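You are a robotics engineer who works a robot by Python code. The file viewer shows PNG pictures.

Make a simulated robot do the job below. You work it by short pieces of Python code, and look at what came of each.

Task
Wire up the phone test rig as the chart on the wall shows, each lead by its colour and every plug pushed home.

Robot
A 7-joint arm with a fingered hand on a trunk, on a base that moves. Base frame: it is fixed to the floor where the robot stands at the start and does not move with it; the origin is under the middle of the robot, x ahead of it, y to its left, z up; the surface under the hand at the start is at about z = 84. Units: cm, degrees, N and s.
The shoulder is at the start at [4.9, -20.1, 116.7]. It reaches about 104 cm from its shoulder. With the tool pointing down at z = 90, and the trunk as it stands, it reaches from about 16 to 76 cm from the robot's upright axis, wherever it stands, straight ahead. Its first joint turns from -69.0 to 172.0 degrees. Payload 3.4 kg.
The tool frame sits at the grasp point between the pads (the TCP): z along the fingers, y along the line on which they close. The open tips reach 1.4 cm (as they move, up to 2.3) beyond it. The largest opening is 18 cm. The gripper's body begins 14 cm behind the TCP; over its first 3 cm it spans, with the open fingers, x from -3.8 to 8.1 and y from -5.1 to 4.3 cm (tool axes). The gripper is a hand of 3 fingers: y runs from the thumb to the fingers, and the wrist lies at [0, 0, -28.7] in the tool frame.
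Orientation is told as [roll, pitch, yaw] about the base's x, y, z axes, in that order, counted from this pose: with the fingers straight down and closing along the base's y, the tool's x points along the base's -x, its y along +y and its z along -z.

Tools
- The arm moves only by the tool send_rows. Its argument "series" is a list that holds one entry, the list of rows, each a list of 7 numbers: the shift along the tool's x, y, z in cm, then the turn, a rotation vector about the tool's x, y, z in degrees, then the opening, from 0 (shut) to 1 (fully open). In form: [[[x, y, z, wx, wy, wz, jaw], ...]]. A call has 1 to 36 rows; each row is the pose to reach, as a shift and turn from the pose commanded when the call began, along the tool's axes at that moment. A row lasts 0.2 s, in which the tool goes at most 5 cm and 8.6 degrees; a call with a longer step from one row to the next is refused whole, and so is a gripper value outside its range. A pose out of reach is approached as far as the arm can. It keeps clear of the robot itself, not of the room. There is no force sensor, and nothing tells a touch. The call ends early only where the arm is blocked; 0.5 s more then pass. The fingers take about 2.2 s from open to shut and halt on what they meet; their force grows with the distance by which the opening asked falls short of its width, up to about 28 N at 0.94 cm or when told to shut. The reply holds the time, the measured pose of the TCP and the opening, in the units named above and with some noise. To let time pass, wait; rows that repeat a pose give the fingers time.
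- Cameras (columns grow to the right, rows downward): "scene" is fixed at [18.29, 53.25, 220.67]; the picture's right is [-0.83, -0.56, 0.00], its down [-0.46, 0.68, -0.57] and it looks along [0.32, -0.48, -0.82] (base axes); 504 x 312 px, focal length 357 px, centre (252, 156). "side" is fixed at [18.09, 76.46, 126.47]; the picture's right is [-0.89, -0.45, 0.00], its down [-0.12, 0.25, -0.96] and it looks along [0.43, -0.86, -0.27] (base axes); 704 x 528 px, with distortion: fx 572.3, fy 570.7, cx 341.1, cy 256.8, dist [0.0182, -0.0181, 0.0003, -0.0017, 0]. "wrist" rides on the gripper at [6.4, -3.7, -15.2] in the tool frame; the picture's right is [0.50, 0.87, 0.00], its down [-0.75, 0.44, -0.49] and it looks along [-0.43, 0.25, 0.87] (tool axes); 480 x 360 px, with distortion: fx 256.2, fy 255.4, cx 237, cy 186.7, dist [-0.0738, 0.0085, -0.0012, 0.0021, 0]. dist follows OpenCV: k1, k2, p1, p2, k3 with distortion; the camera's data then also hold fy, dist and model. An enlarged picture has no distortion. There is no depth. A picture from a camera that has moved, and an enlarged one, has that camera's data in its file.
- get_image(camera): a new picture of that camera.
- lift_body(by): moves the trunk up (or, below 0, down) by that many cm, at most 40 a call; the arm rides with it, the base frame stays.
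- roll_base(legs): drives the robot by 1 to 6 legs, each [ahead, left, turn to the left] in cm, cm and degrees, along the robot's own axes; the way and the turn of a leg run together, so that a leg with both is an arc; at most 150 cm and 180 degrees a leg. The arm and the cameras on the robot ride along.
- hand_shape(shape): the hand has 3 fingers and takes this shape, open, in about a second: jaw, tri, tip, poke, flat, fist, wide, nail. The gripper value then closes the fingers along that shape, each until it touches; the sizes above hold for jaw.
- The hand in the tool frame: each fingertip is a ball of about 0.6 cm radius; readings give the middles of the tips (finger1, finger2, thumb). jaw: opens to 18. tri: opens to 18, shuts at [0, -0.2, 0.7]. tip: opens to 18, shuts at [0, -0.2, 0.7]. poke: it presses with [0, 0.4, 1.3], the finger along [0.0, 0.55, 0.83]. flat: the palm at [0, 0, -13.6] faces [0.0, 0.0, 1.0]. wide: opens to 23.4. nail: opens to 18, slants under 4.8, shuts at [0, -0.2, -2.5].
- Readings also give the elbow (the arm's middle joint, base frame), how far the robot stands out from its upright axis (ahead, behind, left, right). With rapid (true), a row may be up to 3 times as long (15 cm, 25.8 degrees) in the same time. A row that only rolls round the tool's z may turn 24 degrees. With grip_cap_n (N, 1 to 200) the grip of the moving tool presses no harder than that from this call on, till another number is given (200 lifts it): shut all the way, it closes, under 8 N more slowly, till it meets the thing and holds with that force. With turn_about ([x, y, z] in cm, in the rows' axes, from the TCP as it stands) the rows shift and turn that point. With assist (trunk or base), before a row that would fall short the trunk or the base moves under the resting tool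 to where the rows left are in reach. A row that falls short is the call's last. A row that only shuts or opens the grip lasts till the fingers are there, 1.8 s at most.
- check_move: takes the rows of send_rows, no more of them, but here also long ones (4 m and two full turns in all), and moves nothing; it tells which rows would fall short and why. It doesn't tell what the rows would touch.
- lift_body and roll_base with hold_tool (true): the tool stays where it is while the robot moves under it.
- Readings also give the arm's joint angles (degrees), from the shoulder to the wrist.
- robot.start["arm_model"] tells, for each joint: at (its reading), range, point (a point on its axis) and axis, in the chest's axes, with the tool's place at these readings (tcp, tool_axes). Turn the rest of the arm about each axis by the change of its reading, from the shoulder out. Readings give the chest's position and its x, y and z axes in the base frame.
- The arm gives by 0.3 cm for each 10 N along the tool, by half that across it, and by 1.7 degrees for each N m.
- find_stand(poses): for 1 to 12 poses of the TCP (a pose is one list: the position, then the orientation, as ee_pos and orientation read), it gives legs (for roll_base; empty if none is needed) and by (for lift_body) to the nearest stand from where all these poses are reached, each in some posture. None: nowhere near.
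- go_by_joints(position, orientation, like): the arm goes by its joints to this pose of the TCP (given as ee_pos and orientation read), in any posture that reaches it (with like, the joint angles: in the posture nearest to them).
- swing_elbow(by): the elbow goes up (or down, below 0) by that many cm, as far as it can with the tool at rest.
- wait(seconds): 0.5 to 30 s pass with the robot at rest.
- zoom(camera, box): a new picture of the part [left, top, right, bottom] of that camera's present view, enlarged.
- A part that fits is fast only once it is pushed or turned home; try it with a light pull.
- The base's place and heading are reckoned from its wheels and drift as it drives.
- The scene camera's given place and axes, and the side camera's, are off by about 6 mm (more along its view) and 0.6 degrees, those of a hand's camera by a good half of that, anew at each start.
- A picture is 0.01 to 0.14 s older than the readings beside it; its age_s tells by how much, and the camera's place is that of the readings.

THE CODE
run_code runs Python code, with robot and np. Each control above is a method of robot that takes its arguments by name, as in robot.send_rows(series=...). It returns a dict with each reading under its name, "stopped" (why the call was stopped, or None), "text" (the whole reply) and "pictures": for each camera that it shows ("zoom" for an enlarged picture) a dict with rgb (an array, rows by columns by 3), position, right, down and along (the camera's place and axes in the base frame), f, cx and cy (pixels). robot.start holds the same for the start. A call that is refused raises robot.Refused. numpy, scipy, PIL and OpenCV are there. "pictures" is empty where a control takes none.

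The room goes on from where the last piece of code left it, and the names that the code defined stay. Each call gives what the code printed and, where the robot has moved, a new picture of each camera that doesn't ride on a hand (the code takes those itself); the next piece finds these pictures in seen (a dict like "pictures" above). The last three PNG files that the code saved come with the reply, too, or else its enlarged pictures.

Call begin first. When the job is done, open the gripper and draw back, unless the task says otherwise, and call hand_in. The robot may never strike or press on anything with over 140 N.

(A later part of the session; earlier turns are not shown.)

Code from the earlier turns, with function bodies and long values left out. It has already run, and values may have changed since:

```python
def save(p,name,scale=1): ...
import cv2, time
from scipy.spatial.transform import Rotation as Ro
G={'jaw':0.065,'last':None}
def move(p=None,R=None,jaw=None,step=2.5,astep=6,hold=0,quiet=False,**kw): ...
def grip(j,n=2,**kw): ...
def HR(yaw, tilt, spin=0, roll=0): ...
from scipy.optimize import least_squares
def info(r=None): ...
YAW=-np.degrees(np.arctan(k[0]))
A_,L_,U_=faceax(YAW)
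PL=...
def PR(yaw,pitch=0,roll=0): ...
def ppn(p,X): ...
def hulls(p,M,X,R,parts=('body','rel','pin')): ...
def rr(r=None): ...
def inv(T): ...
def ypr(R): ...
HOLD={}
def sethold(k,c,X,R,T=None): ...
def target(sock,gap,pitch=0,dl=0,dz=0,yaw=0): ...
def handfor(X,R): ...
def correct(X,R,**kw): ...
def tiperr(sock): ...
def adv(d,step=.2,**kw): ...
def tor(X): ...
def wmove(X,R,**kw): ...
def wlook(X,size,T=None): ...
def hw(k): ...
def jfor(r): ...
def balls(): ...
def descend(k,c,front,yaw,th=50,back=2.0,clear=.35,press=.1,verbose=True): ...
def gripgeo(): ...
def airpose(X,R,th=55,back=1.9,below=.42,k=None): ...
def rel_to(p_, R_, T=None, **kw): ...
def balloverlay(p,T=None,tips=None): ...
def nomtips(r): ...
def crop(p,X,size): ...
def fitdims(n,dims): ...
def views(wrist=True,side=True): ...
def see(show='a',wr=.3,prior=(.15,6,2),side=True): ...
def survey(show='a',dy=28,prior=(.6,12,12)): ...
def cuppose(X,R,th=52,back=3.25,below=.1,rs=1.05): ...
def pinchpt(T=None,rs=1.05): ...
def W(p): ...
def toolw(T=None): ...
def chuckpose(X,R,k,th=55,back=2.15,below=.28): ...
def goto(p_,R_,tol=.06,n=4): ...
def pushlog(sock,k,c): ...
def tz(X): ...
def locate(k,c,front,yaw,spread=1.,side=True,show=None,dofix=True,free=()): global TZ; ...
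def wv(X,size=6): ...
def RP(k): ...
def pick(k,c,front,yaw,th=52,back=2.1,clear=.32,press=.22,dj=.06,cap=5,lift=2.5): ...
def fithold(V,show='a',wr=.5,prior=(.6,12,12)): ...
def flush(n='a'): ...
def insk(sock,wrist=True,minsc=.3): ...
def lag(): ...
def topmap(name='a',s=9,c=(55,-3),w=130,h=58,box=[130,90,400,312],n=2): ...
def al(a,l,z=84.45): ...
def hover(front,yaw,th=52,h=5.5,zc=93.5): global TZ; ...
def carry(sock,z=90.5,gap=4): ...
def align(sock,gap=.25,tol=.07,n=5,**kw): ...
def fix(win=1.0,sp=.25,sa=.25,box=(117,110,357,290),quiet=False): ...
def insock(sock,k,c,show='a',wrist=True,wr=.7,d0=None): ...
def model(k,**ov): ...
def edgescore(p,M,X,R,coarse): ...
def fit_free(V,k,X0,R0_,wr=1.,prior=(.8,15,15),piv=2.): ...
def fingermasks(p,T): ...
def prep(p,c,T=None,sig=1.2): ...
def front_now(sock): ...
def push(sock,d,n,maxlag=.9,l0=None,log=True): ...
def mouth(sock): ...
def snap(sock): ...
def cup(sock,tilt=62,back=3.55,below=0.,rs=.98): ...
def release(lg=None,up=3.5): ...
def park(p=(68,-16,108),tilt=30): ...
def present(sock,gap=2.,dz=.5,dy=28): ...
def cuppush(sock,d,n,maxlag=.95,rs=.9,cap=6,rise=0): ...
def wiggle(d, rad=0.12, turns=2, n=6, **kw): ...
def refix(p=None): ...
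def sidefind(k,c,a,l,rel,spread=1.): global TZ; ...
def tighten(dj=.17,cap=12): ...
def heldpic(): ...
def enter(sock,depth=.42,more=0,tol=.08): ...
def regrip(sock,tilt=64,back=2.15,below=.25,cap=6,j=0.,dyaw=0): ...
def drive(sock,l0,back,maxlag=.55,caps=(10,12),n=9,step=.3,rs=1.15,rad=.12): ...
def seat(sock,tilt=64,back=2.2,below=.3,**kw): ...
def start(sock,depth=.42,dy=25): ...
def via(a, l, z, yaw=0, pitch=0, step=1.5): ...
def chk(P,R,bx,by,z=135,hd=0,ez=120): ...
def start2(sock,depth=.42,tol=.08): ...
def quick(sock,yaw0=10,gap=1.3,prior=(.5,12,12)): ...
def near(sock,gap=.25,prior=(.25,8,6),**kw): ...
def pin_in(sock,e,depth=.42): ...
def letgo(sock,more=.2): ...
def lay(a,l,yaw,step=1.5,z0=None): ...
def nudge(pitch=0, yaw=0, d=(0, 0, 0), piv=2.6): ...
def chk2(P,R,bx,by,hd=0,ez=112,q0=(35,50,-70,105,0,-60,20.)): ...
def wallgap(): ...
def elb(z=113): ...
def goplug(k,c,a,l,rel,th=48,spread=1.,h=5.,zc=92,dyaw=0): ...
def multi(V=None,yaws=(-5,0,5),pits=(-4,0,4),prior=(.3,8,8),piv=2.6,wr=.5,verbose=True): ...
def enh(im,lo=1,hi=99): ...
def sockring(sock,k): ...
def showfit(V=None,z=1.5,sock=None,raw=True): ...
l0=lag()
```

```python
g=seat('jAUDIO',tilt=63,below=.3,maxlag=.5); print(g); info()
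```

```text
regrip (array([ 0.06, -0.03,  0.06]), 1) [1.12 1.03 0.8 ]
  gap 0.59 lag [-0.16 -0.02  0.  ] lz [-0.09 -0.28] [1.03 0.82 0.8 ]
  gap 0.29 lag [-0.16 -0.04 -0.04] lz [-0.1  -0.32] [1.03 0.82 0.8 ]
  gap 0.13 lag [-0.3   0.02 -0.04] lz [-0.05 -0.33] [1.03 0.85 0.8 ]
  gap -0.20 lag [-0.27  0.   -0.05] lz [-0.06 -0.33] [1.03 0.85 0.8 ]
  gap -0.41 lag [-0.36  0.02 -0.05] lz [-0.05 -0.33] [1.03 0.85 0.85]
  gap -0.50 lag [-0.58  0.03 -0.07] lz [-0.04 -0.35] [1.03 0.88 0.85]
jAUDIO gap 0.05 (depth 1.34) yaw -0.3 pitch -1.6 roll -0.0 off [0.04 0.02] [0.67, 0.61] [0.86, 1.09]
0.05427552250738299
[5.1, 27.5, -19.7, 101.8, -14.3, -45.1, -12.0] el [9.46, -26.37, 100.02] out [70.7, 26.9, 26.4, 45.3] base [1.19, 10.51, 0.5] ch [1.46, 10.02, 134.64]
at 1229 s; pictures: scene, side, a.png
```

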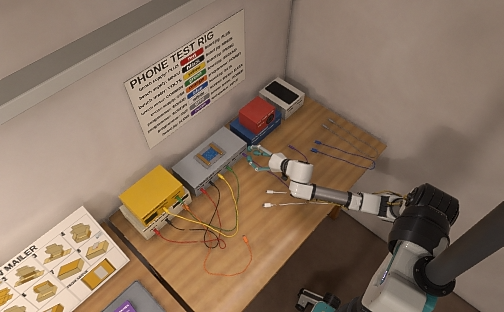

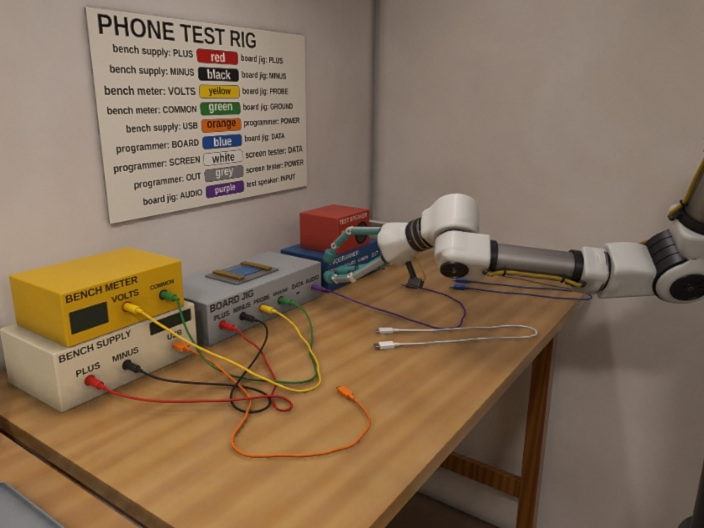

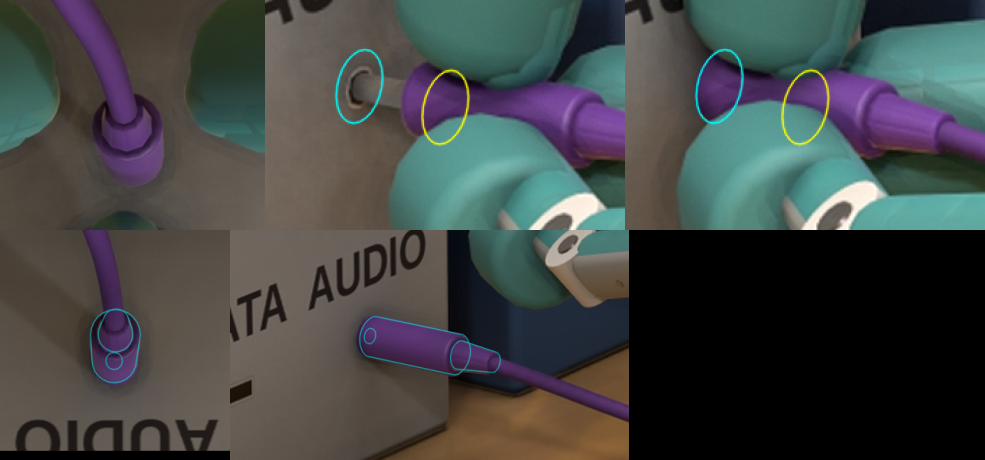

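```python
move(G['p']-A_*3+[0,0,4],quiet=True); move(al(60,22,108),HR(YAW,35,-30),step=3,quiet=True); info()
def rmap(): topmap(c=(56,-28),w=76,h=52,s=15,box=[230,100,400,240])
rmap()
```

```text
[37.0, -7.8, -42.4, 105.3, -9.4, -115.2, -13.5] el [28.12, -2.04, 105.41] out [64.9, 26.8, 26.4, 26.8] base [1.19, 10.51, 0.5] ch [1.58, 10.39, 134.57]
at 1233 s; pictures: scene, side, a.png
```

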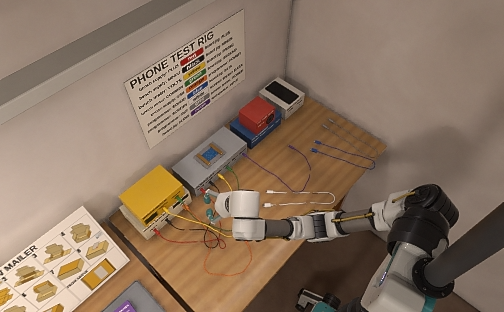

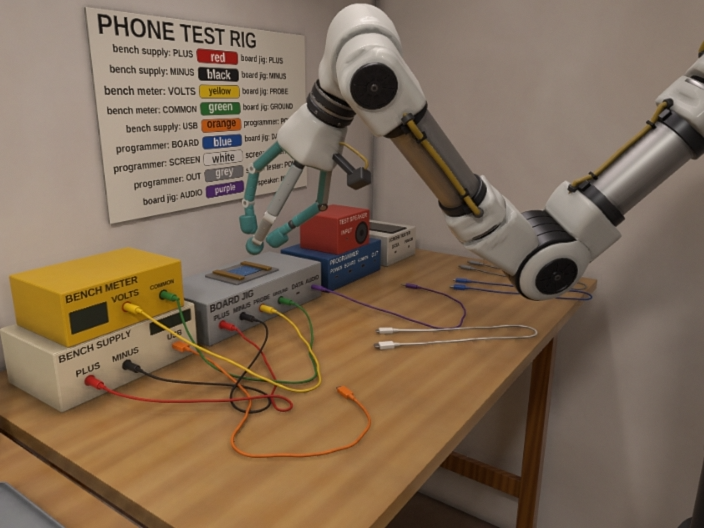

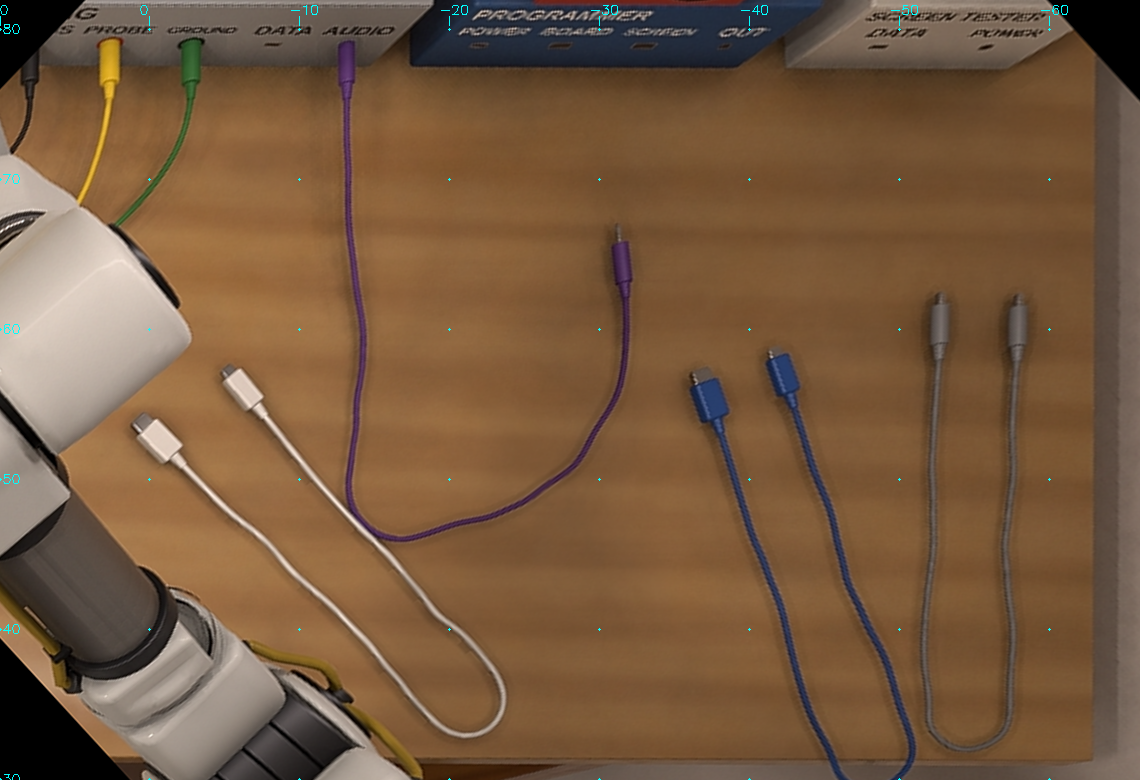

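```python
move(al(60,-15,100),HR(YAW+5,45,-30),step=3,quiet=True); info()
f,y=goplug('C','blue',58.7,-42,19.1,th=50,zc=94)
```

```text
[-0.3, 29.7, -3.9, 132.0, 14.7, -82.8, -34.9] el [6.86, -28.42, 100.71] out [58.3, 27.0, 26.4, 47.2] base [1.18, 10.5, 0.5] ch [1.44, 9.86, 134.59]
side: a,l 58.7 -42.1 rel yaw 19.5 score 1.12
[-21.4, 43.9, 31.9, 100.2, 72.6, -53.7, -92.1] el [-3.54, -37.6, 108.88] out [51.5, 27.0, 26.4, 71.3] base [1.19, 10.51, 0.5] ch [1.25, 9.66, 134.72]
wall gap 16.8
plug [ 51.78 -50.12  84.3 ] (a,l 58.7 -41.8) yaw 10.9 score 0.96 {}
at 1240 s; pictures: scene, side, a.png
```

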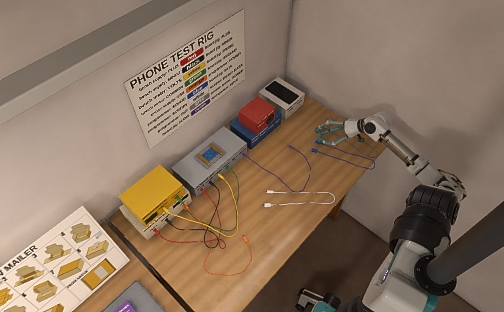

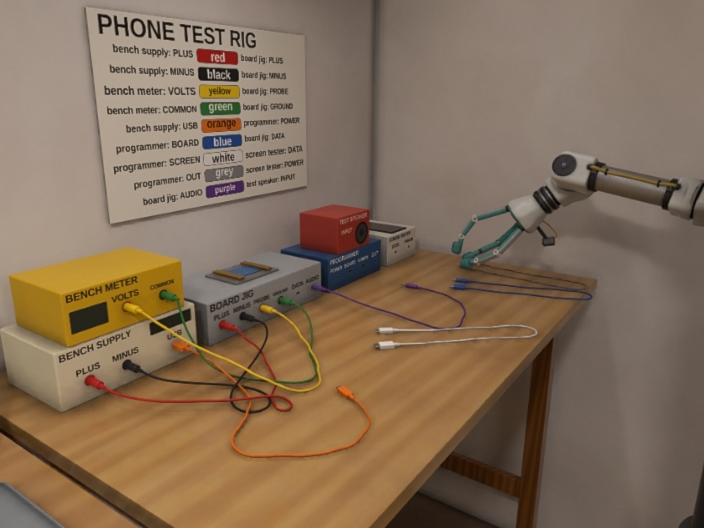

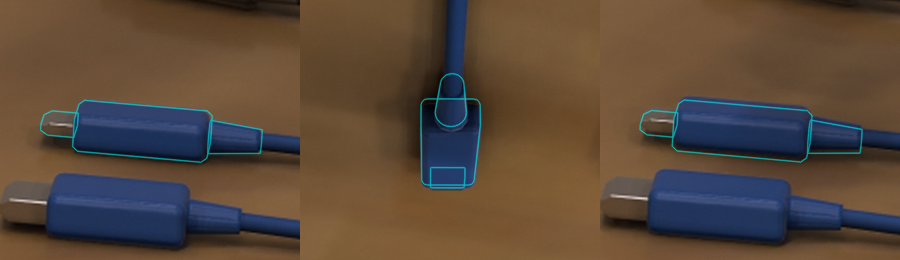

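```python
pick('C','blue',f,y,th=51,back=1.85,press=.3,dj=.08,cap=4,lift=1.5); ims=[p for p in G['pics'][-1:]]
via(58.5,-39,90,yaw=20,step=2); ims.append(heldpic()); via(62,-22,91,yaw=22,step=2.5); ims.append(heldpic()); save(np.hstack(ims),'a.png'); info()
```

```text
centre 0.10 axial 0.41 yaw 0.3 sc 0.95; ez -0.04 down [ 0.31 -0.05  0.26] [0.65 2.64 0.74] [1.71 1.71 1.63]
closed [1.29 0.52 1.18] lifted [1.25 0.73 1.42]
via 58.5 -39 90 [1.4  1.14 1.42]
via 62 -22 91 [1.4  1.14 1.42]
[-12.1, 35.6, 11.9, 118.5, 43.6, -58.4, -66.2] el [0.13, -32.68, 103.54] out [57.6, 27.0, 26.4, 51.8] base [1.2, 10.51, 0.5] ch [1.3, 9.88, 134.68]
at 1251 s; pictures: scene, side, a.png
```

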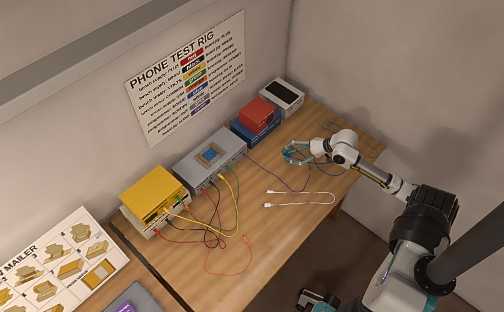

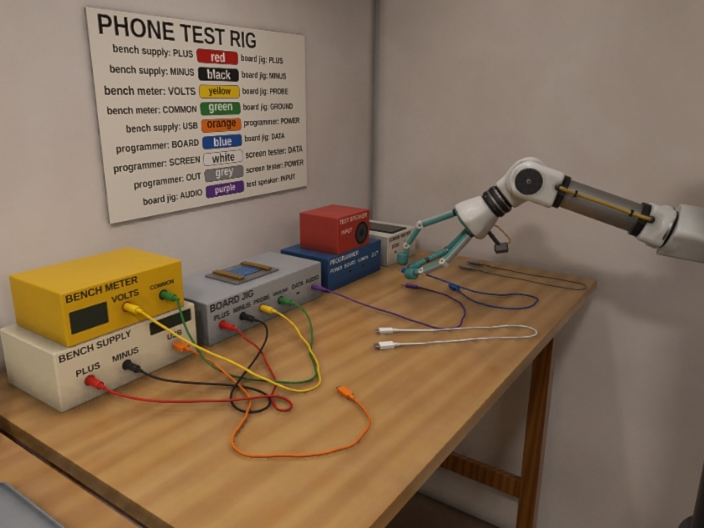

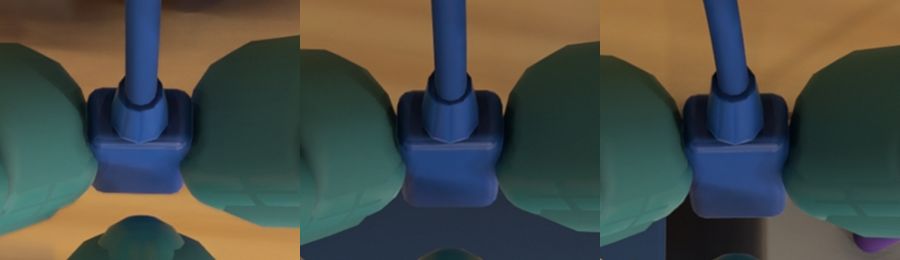

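```python
via(70,-6.5,90,yaw=15,step=2.5); quick('jDATA',yaw0=3,gap=1.4,prior=(.4,12,8)); tiperr('jDATA'); save(showfit(sock='jDATA'),'a.png'); info()
```

```text
via 70 -6.5 90 [1.4  1.14 1.42]
pnp: few 3
  in hand [-0.1  -0.05 -0.02] [2.17 1.34] ypr [ 4.75  2.32 -0.16] [0.6, 0.07]
  pinch 1.68 behind, 0.34 above axis; top tip 0.44 behind, 1.65 above; lean 46.8
  tip depth,left,up [-1.43  0.23  0.13] r [1.4  1.14 1.42]
[14.1, 9.8, -9.8, 95.2, -2.4, -59.8, -41.9] el [15.61, -15.61, 98.36] out [73.3, 26.9, 26.4, 34.6] base [1.19, 10.51, 0.5] ch [1.36, 10.01, 134.65]
at 1255 s; pictures: scene, side, a.png
```

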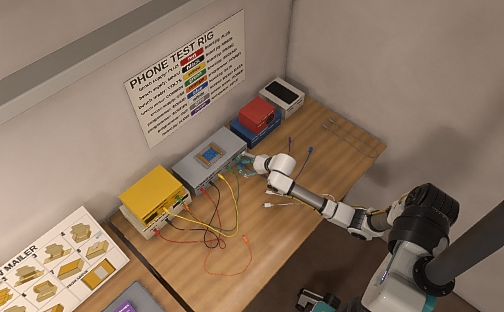

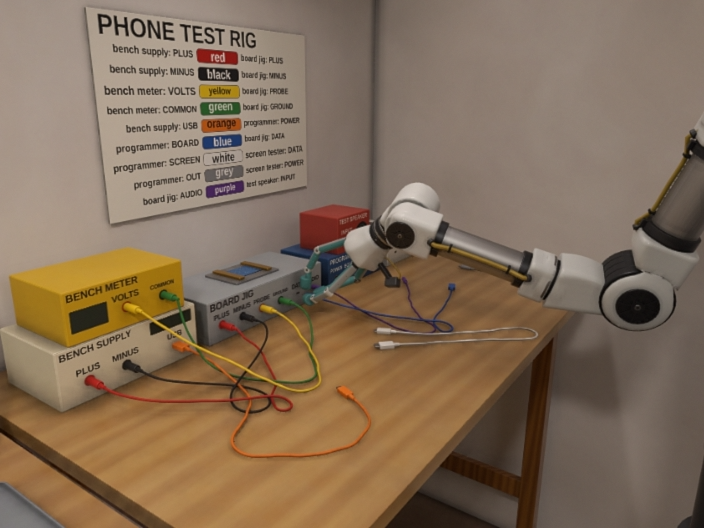

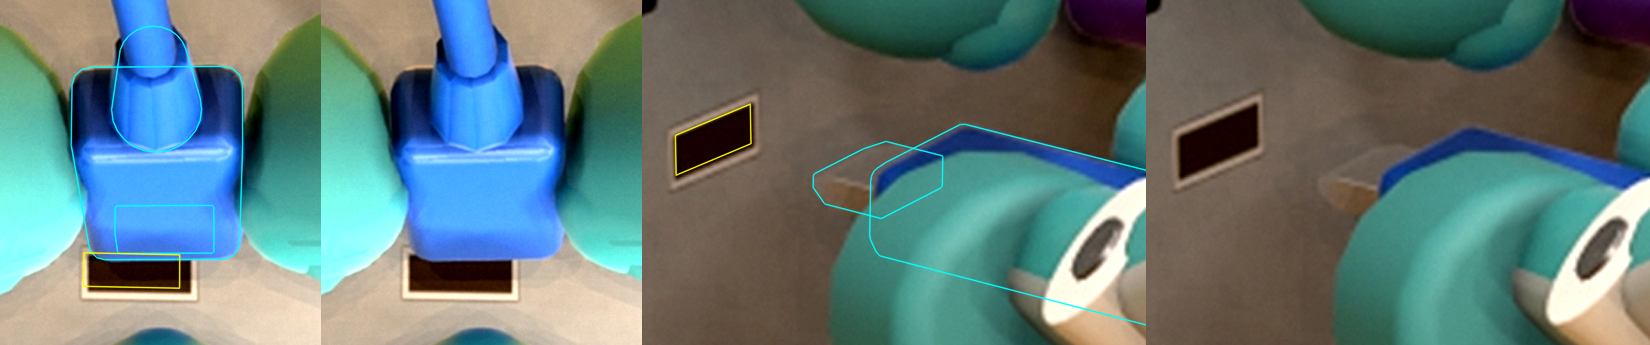

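```python
G['log']=[]; correct(*target('jDATA',.2,dl=.07,dz=.03),astep=5); see(None,wr=.5,prior=(.15,6,4)); e=tiperr('jDATA'); save(showfit(sock='jDATA'),'a.png')
```

```text
in hand [ 0.02 -0.   -0.01] [-0.01  0.77] ypr [ 0.64 -0.01  0.09] [0.58, 0.0]
  tip depth,left,up [-0.11  0.01  0.04] r [1.4  1.14 1.42]
at 1256 s; pictures: scene, side, a.png
```

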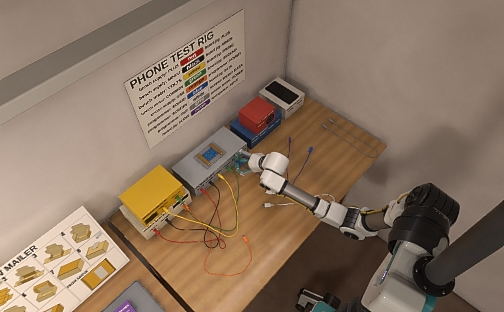

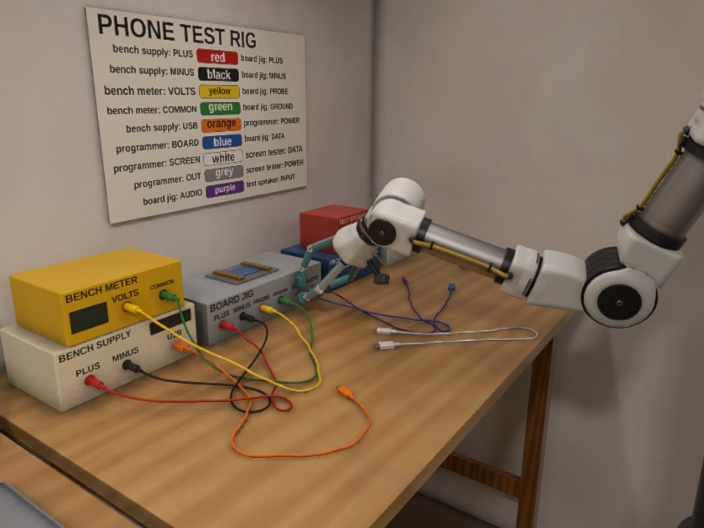

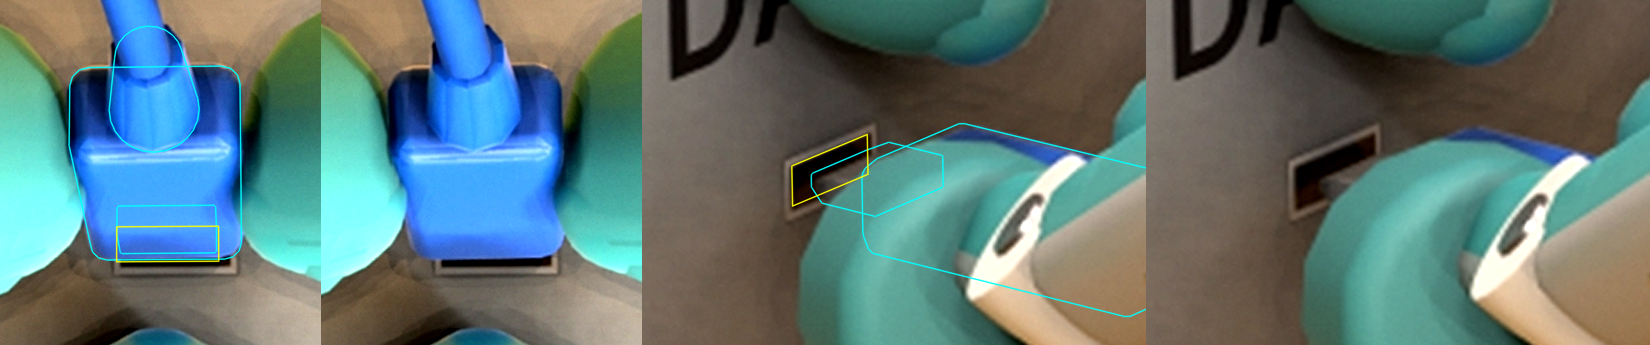

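```python
l0=lag(); move(G['p']+G['T'][0].T@(A_*.2+L_*.08),step=.15,quiet=True); wiggle(.2,rad=.05,turns=1); G['V']=views(); e=tiperr('jDATA'); print(lag()-l0); save(showfit(sock='jDATA'),'a.png')
```

```text
tip depth,left,up [0.3  0.07 0.06] r [1.32 0.84 1.19]
[ 0.01 -0.02  0.02]
at 1259 s; pictures: scene, side, a.png
```

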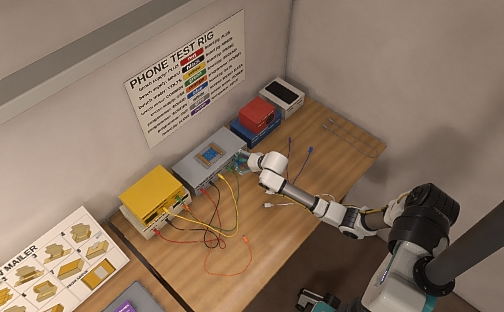

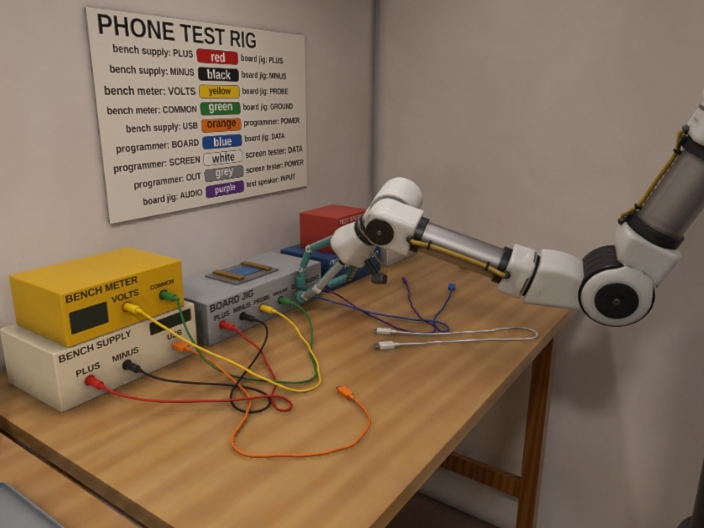

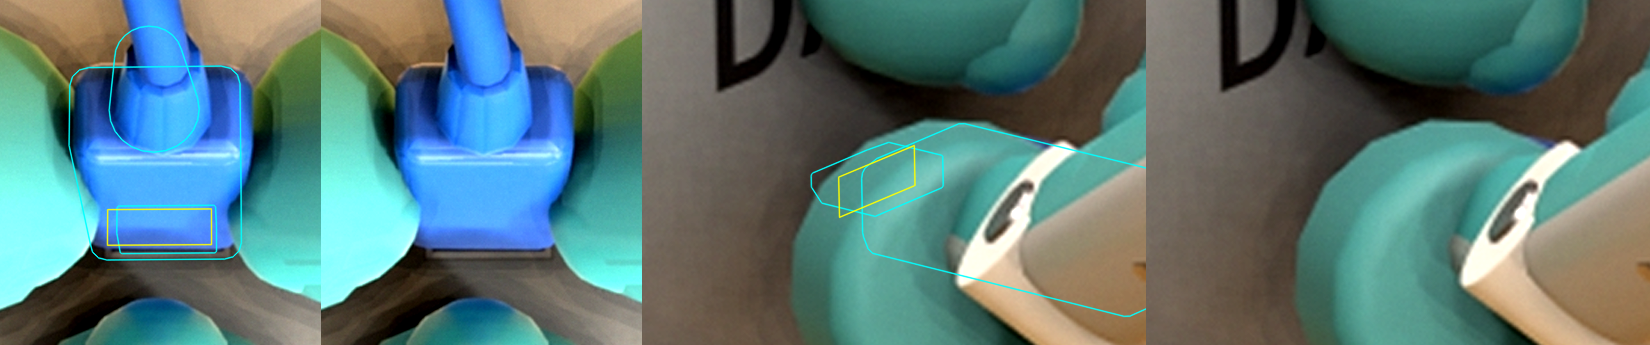

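```python
H0=dict(HOLD); G['log']=[]; g=insk('jDATA'); gripgeo(); G['V']=views(); save(showfit(sock='jDATA'),'a.png')
```

```text
jDATA gap 0.39 (depth 0.27) yaw -2.3 pitch -2.0 roll -0.7 off [-0.01 -0.05] [0.48, 0.01] [1.0, 0.03]
  pinch 1.66 behind, 0.47 above axis; top tip 0.71 behind, 1.51 above; lean 48.9
at 1259 s; pictures: a.png
```

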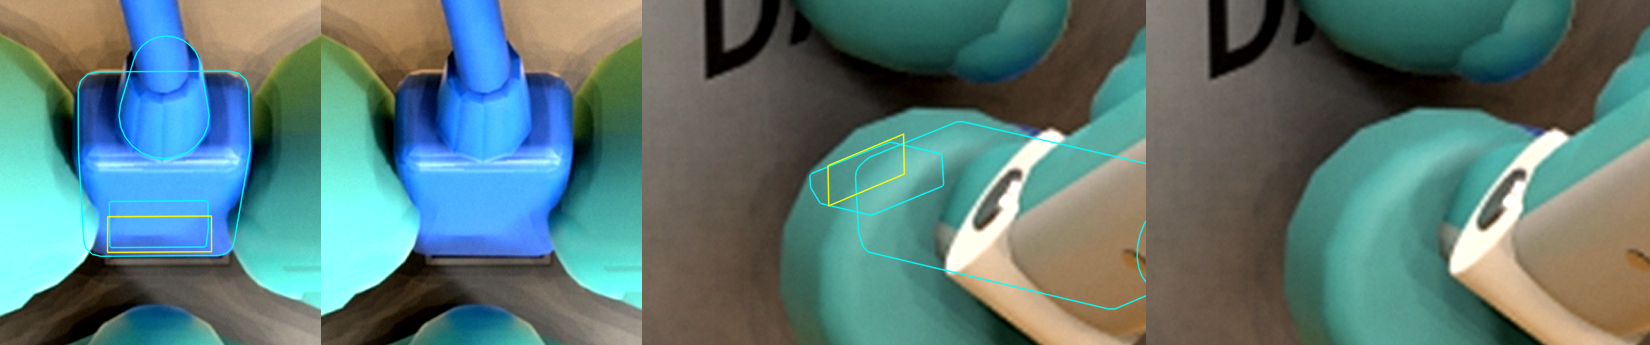

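```python
wiggle(.15,rad=.07,turns=1); G['V']=views(); im1=showfit(sock='jDATA',raw=False,z=1); print(lag()-l0,rr())
grip(jfor(RP('C')+.5),grip_cap_n=200); G['log']=[]; g=insk('jDATA'); G['V']=views(); G['log']=[im1,showfit(sock='jDATA',z=1)]; flush()
```

```text
[ 0.07 -0.08  0.03] [1.43 1.   1.44]
jDATA gap 0.73 (depth -0.07) yaw 11.3 pitch 15.9 roll -7.7 off [0.04 0.04] [1.1, 0.36] [1.57, 0.35]
at 1263 s; pictures: scene, side, a.png
```

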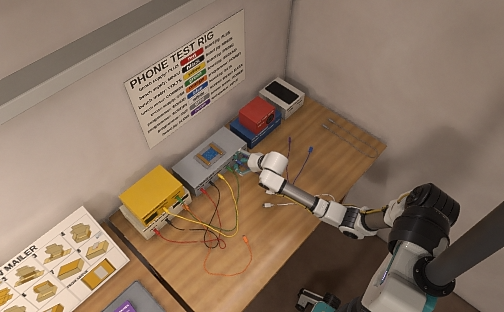

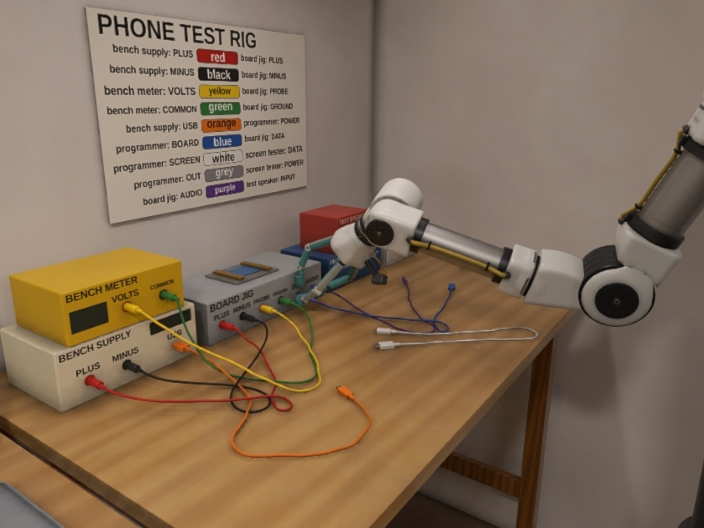

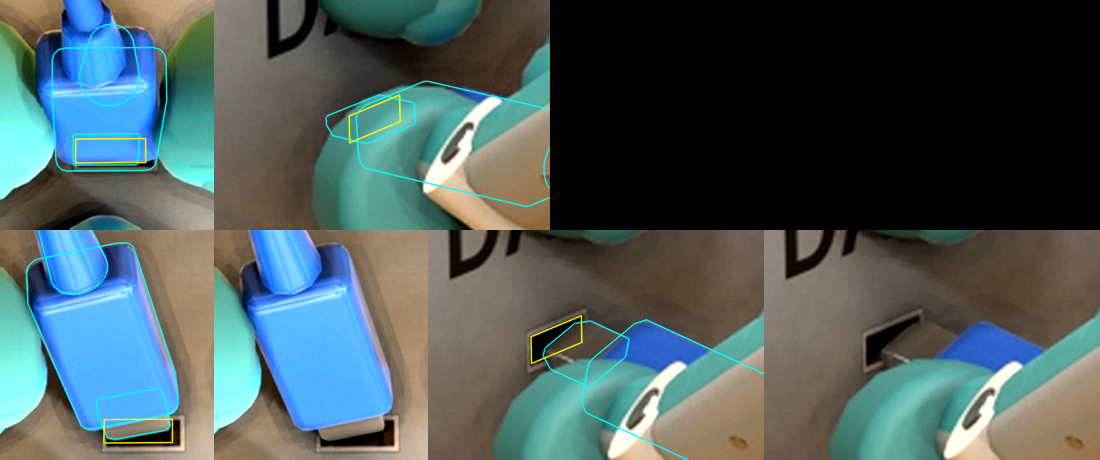

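```python
G['log']=[]; grip(jfor(2.15),grip_cap_n=200); g=insk('jDATA'); yw=ypr(G['plug'][1])[0]-YAW
regrip('jDATA',tilt=60,back=2.0,below=.05,cap=12,j=jfor(1.15),dyaw=yw); see(None,wr=.5,prior=(.3,8,8)); gripgeo(); tiperr('jDATA'); G['log']=G['log'][-1:]+[showfit(sock='jDATA',z=1)]; flush(); info()
```

```text
jDATA gap 0.74 (depth -0.08) yaw 11.5 pitch 15.8 roll -7.0 off [0.05 0.04] [1.22, 0.35] [1.59, 0.42]
regrip (array([-0.  , -0.06,  0.02]), 4) [1.2  0.44 1.08]
  in hand [0.06 0.04 0.1 ] [-1.89 -0.2 ] ypr [11.16 14.02 -0.38] [0.24, 0.24]
  pinch 1.92 behind, 0.08 above axis; top tip 1.47 behind, 0.88 above; lean 46.0
  tip depth,left,up [-0.11  0.11  0.04] r [1.2  0.44 1.08]
[9.1, 15.8, -10.4, 92.8, 5.9, -39.3, -47.1] el [12.42, -19.53, 98.39] out [73.5, 26.9, 26.4, 37.2] base [1.19, 10.51, 0.5] ch [1.31, 10.03, 134.73]
at 1271 s; pictures: scene, side, a.png
```

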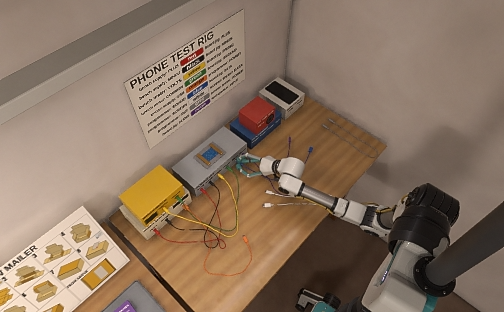

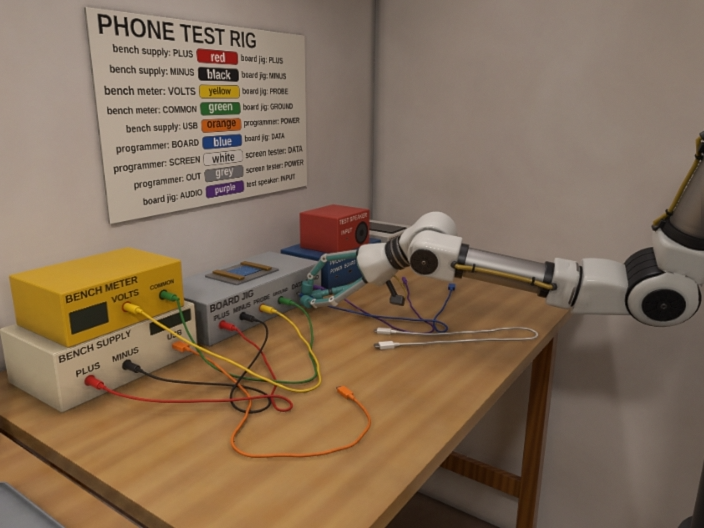

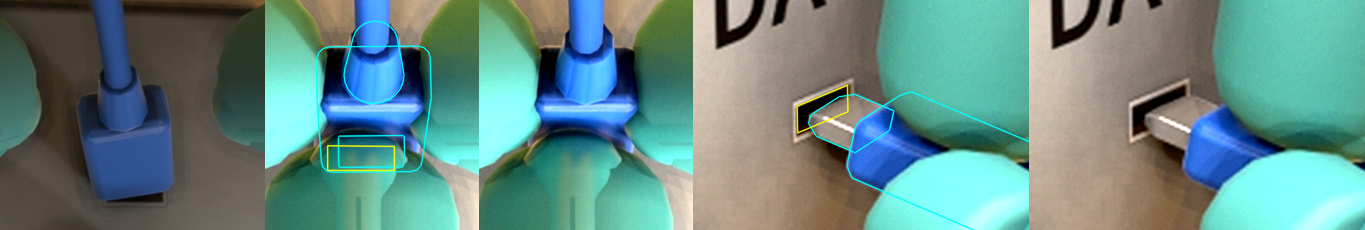

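```python
adv(-.35,step=.2); G['plug']=(G['plug'][0]-A_*.35,G['plug'][1]); correct(*target('jDATA',.35,dl=.07,dz=.03),astep=4); see(None,wr=.5,prior=(.2,8,6)); gripgeo(); e=tiperr('jDATA'); save(showfit(sock='jDATA'),'a.png')
```

```text
in hand [0.06 0.   0.02] [2.62 1.87] ypr [2.08 2.42 1.87] [0.24, -0.0]
  pinch 1.93 behind, 0.02 above axis; top tip 1.39 behind, 0.89 above; lean 43.3
  tip depth,left,up [-0.23  0.19  0.15] r [1.2  0.57 1.17]
at 1274 s; pictures: scene, side, a.png
```

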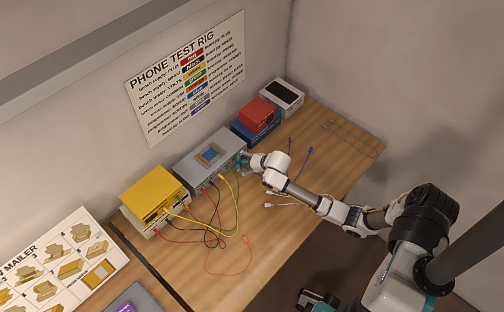

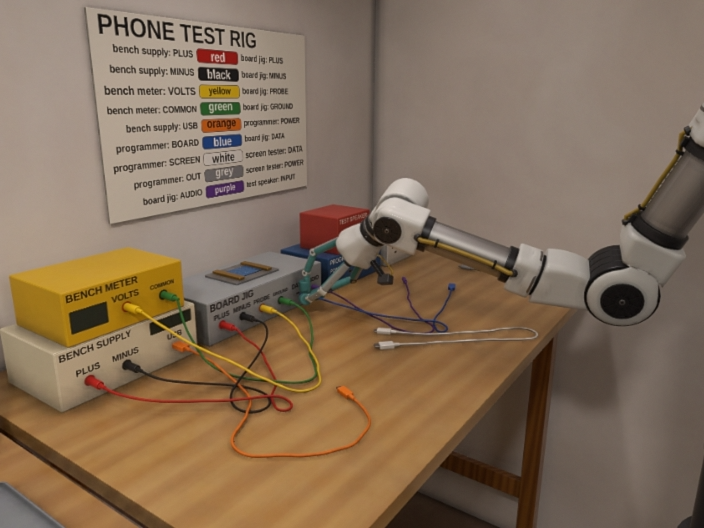

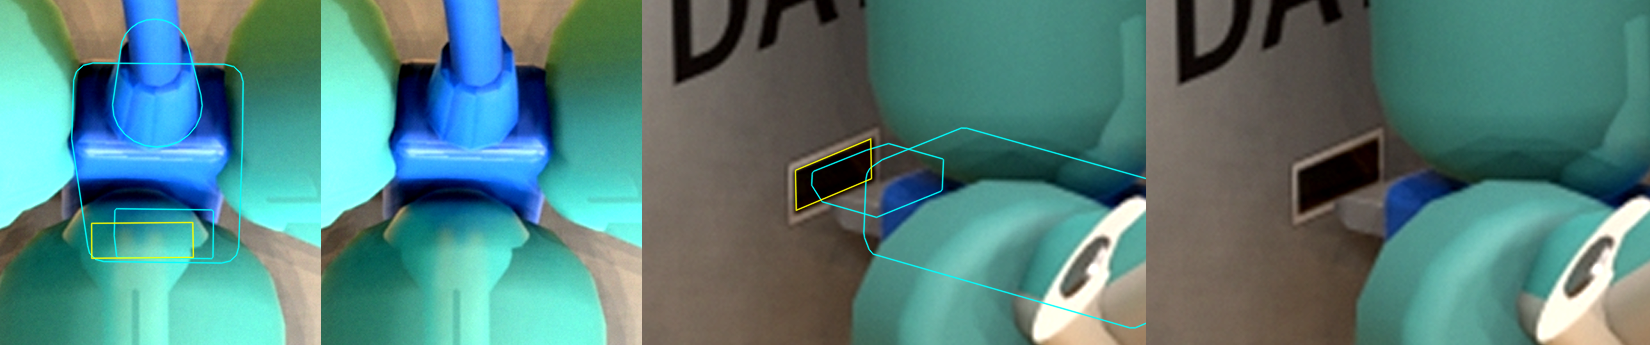

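```python
def showfit(V=None,z=1.5,sock=None,raw=True):
    V=V or G['V']; k=HOLD['k']; out=[]; p,Rt=toolw(G['Tn']); G['panels']=[]; x0=0
    for v in V:
        wr=v['cam']=='wrist'
        c=ppn(v,(HOLD['X']+HOLD['R'][:,0]*(-1.2 if wr else .5))[None])[0]; s=v['f']/((HOLD['X']-v['position'])@v['along']); w=(1.35 if wr else 1.9)*s; h=(1.45 if wr else 1.3)*s; Z=230*z/(2*h)
        Mx=np.array([[Z,0,-(c[0]-w*(1 if wr else .85))*Z],[0,Z,-(c[1]-h)*Z]]); im=cv2.warpAffine(v['rgb'],Mx,(int(2*w*Z),int(230*z)),flags=cv2.INTER_CUBIC,borderMode=cv2.BORDER_REPLICATE); im=enh(im); o=im.copy()
        Ls=[(H,(0,255,255)) for H in hulls(v,model(k),HOLD['X'],HOLD['R'])]
        if sock: Ls.append((ppn(v,(sockring(sock,k)-p)@Rt),(255,255,0)))
        for H,col in Ls:
            P=np.asarray(H,float).reshape(-1,2)@Mx[:,:2].T+Mx[:,2]; cv2.polylines(o,[(P*16).astype('i4')],True,col,1,cv2.LINE_AA,4)
        for a in([o,im] if raw else [o]): out.append(a); G['panels'].append((x0,x0+a.shape[1],v,Mx,Z*s)); x0+=a.shape[1]
    return np.hstack(out)
def manual(pairs,prior=(.3,10)):
    # pairs: (point in plug axes, (x,y) in the last showfit picture); x or y may be None
    X0,R0h=HOLD['X'].copy(),HOLD['R'].copy(); n=5 if 'd' in PL[HOLD['k']] else 6
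    def un(x):
        R=R0h@Ro.from_rotvec([x[5] if n==6 else 0,x[3],x[4]],degrees=True).as_matrix(); return X0-R0h[:,0]*2+R0h@x[:3]+R[:,0]*2,R
    def f(x):
        X,R=un(x); e=[]
        for P,(u,w) in pairs:
            a,b,v,Mx,s=[q for q in G['panels'] if q[0]<=u<q[1]][0]; q=ppn(v,(X+R@np.array(P,float))[None])[0]@Mx[:,:2].T+Mx[:,2]; e+=[(q[0]+a-u)/s/.03,(q[1]-w)/s/.03]
        return np.r_[e,x[:3]/prior[0],x[3:5]/prior[1],x[5:]/4]
    s=least_squares(f,np.zeros(n)); X,R=un(s.x); HOLD.update(X=X,R=R); nudge(); print('manual',s.x,'rms %.3f'%(np.sqrt(np.mean(s.fun[:2*len(pairs)]**2))*.03),'ypr',ypr(G['plug'][1])-[YAW,0,0])
im=showfit(sock='jDATA')
manual([((0,-.63,.375),(62,224)),((0,.63,.375),(221,224)),((-2.6,0,-.375),(153,63)),((-2.6,0,.375),(153,153)),((.66,.415,.13),(832,199)),((0,.63,.375),(881,190))])
gripgeo(); e=tiperr('jDATA'); save(showfit(sock='jDATA'),'a.png')
```

```text
manual [-0.12 -0.06 -0.02  7.55 -3.54  0.11] rms 0.036 ypr [-1.2  -5.25  1.9 ]
  pinch 1.82 behind, 0.06 above axis; top tip 1.39 behind, 1.00 above; lean 50.9
  tip depth,left,up [-0.35 -0.02 -0.23] r [1.2  0.57 1.17]
at 1274 s; pictures: a.png
```

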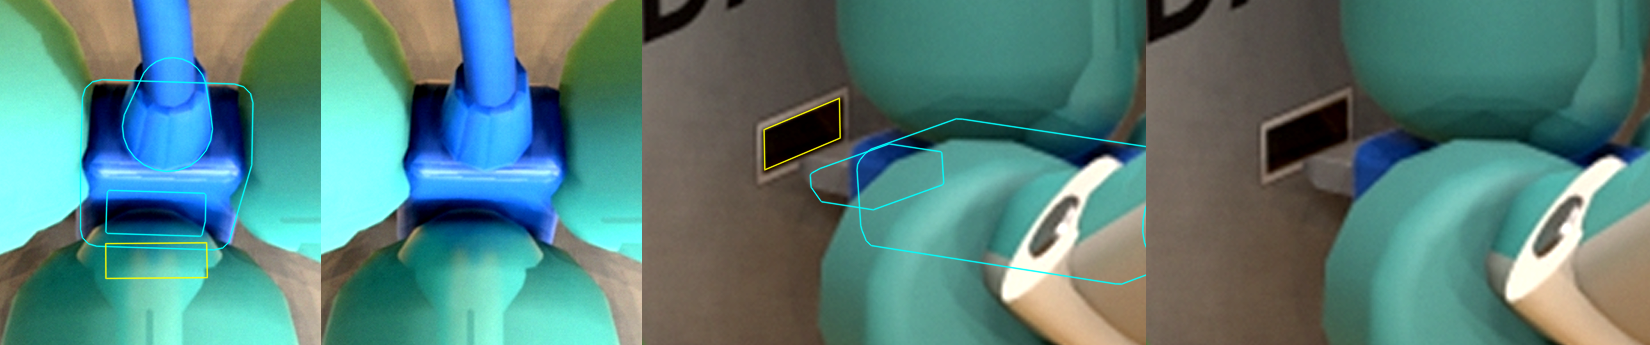

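```python
HOLD['R']=HOLD['R']@PR(0,0,-1.9); nudge(d=(.04,0,.05)); correct(*target('jDATA',.12,dl=.07,dz=.06),astep=5); G['V']=views(); e=tiperr('jDATA'); save(showfit(sock='jDATA'),'a.png')
```

```text
tip depth,left,up [-0.14  0.05  0.14] r [1.2  0.4  1.07]
at 1275 s; pictures: scene, side, a.png
```

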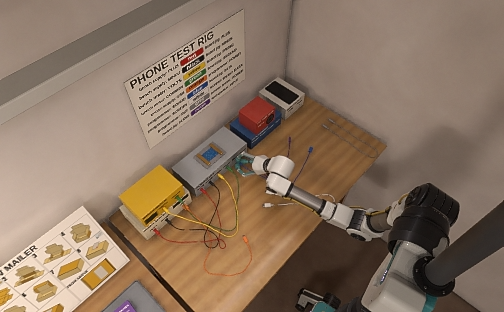

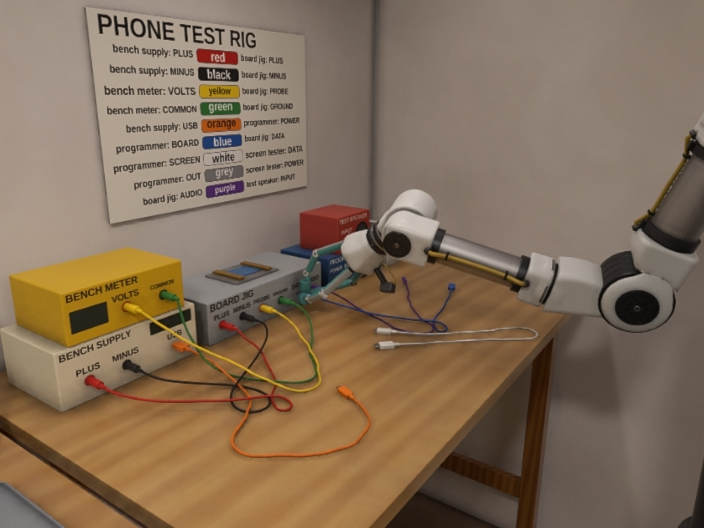

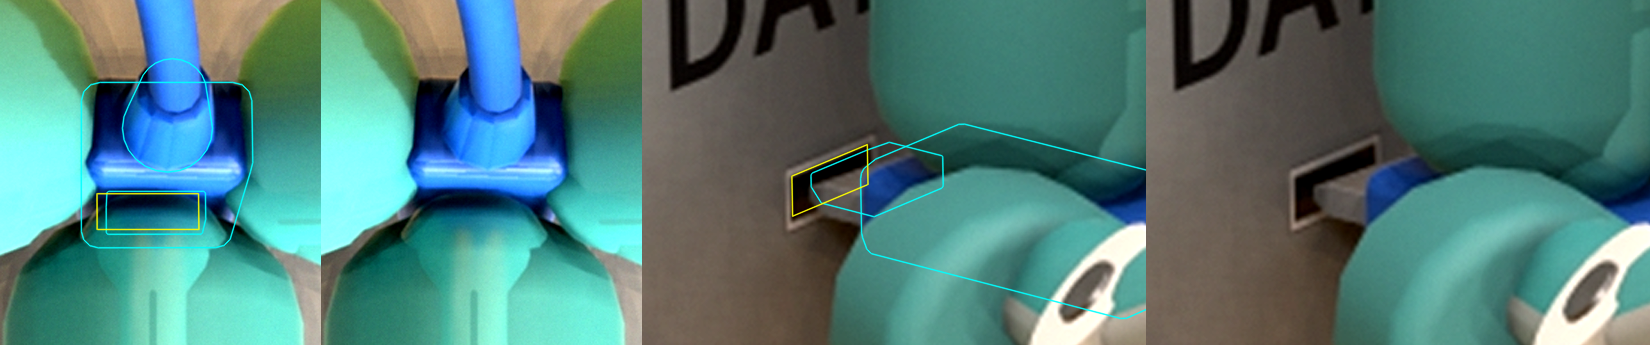

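```python
nudge(pitch=-2.5,piv=1.9); l0=lag(); move(G['p']+G['T'][0].T@(A_*.3+U_*.03),step=.3,quiet=True); wiggle(.25,rad=.07,turns=1,grip_cap_n=16); G['V']=views(); e=tiperr('jDATA'); print(lag()-l0); save(showfit(sock='jDATA'),'a.png')
```

```text
tip depth,left,up [0.39 0.01 0.02] r [1.18 0.76 1.02]
[-0.02 -0.04 -0.03]
at 1278 s; pictures: scene, side, a.png
```

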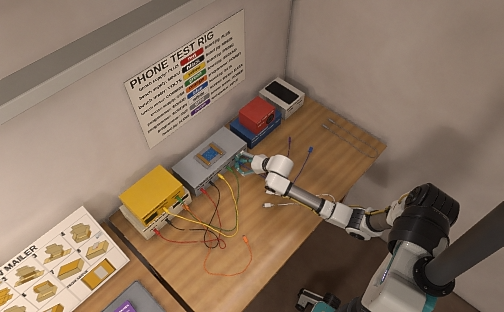

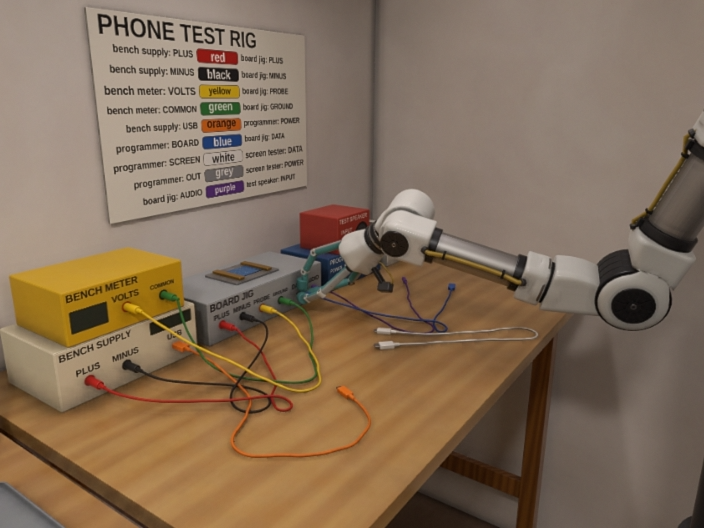

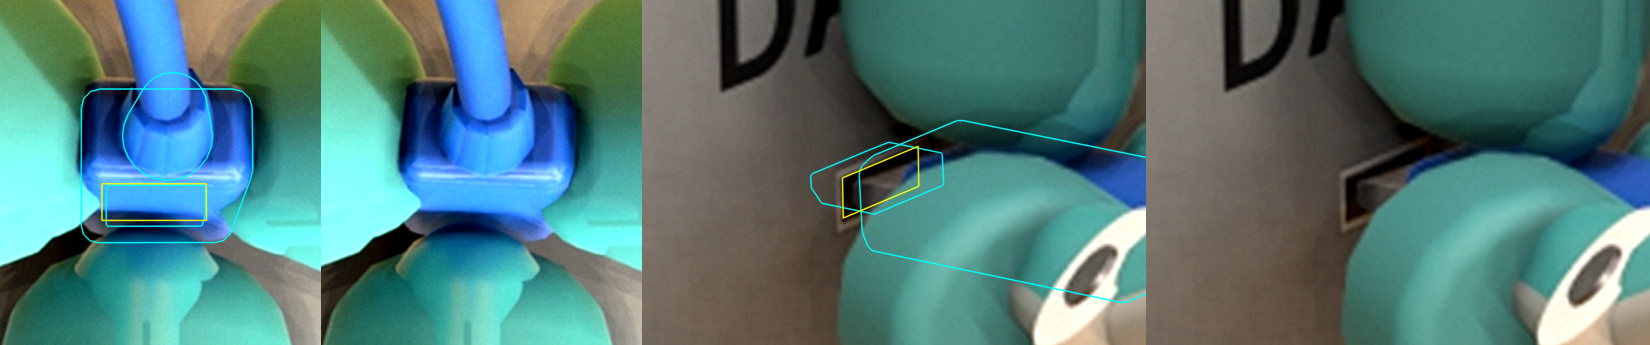

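```python
nudge(d=(-.42,0,-.04)); move(G['p']+G['T'][0].T@(-A_*.2+U_*.08),step=.3,quiet=True); G['V']=views(); e=tiperr('jDATA'); save(showfit(sock='jDATA'),'a.png')
```

```text
tip depth,left,up [-0.22 -0.04  0.01] r [1.18 0.96 1.04]
at 1279 s; pictures: scene, side, a.png
```

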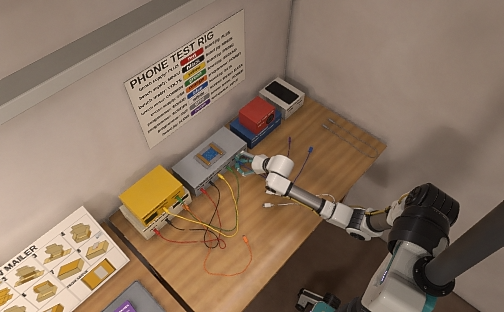

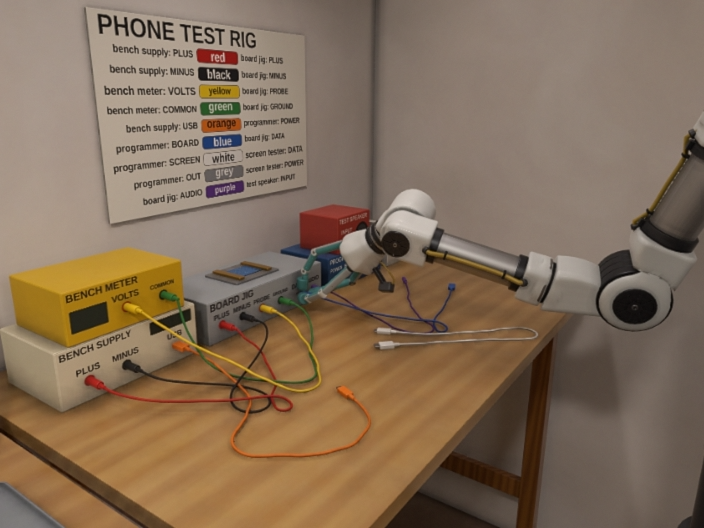

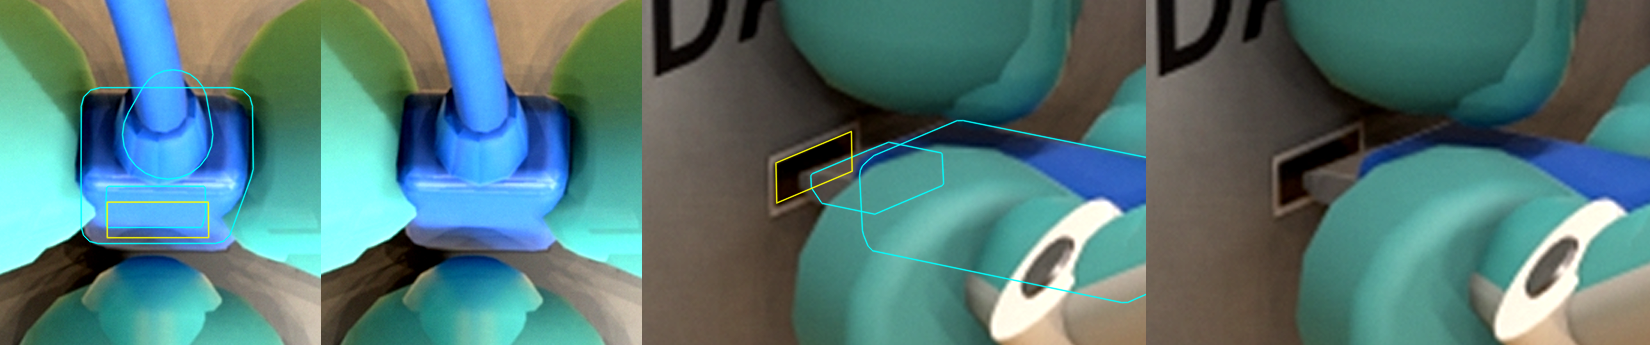

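```python
nudge(d=(.06,.01,.05)); l0=lag(); Ti=G['T'][0].T
move(G['p']+Ti@(L_*.08+A_*.05),step=.1,quiet=True); G['V']=views(); e=tiperr('jDATA'); im1=showfit(sock='jDATA',z=1.2)
adv(.3,step=.1); G['V']=views(); e=tiperr('jDATA'); print(lag()-l0); save(np.vstack([im1[:,:1300],showfit(sock='jDATA',z=1.2)[:,:1300]]),'a.png')
```

```text
tip depth,left,up [-0.08  0.02  0.05] r [1.18 0.91 1.04]
  tip depth,left,up [0.17 0.07 0.05] r [1.27 0.96 1.04]
[-0.02  0.02 -0.01]
at 1281 s; pictures: scene, side, a.png
```

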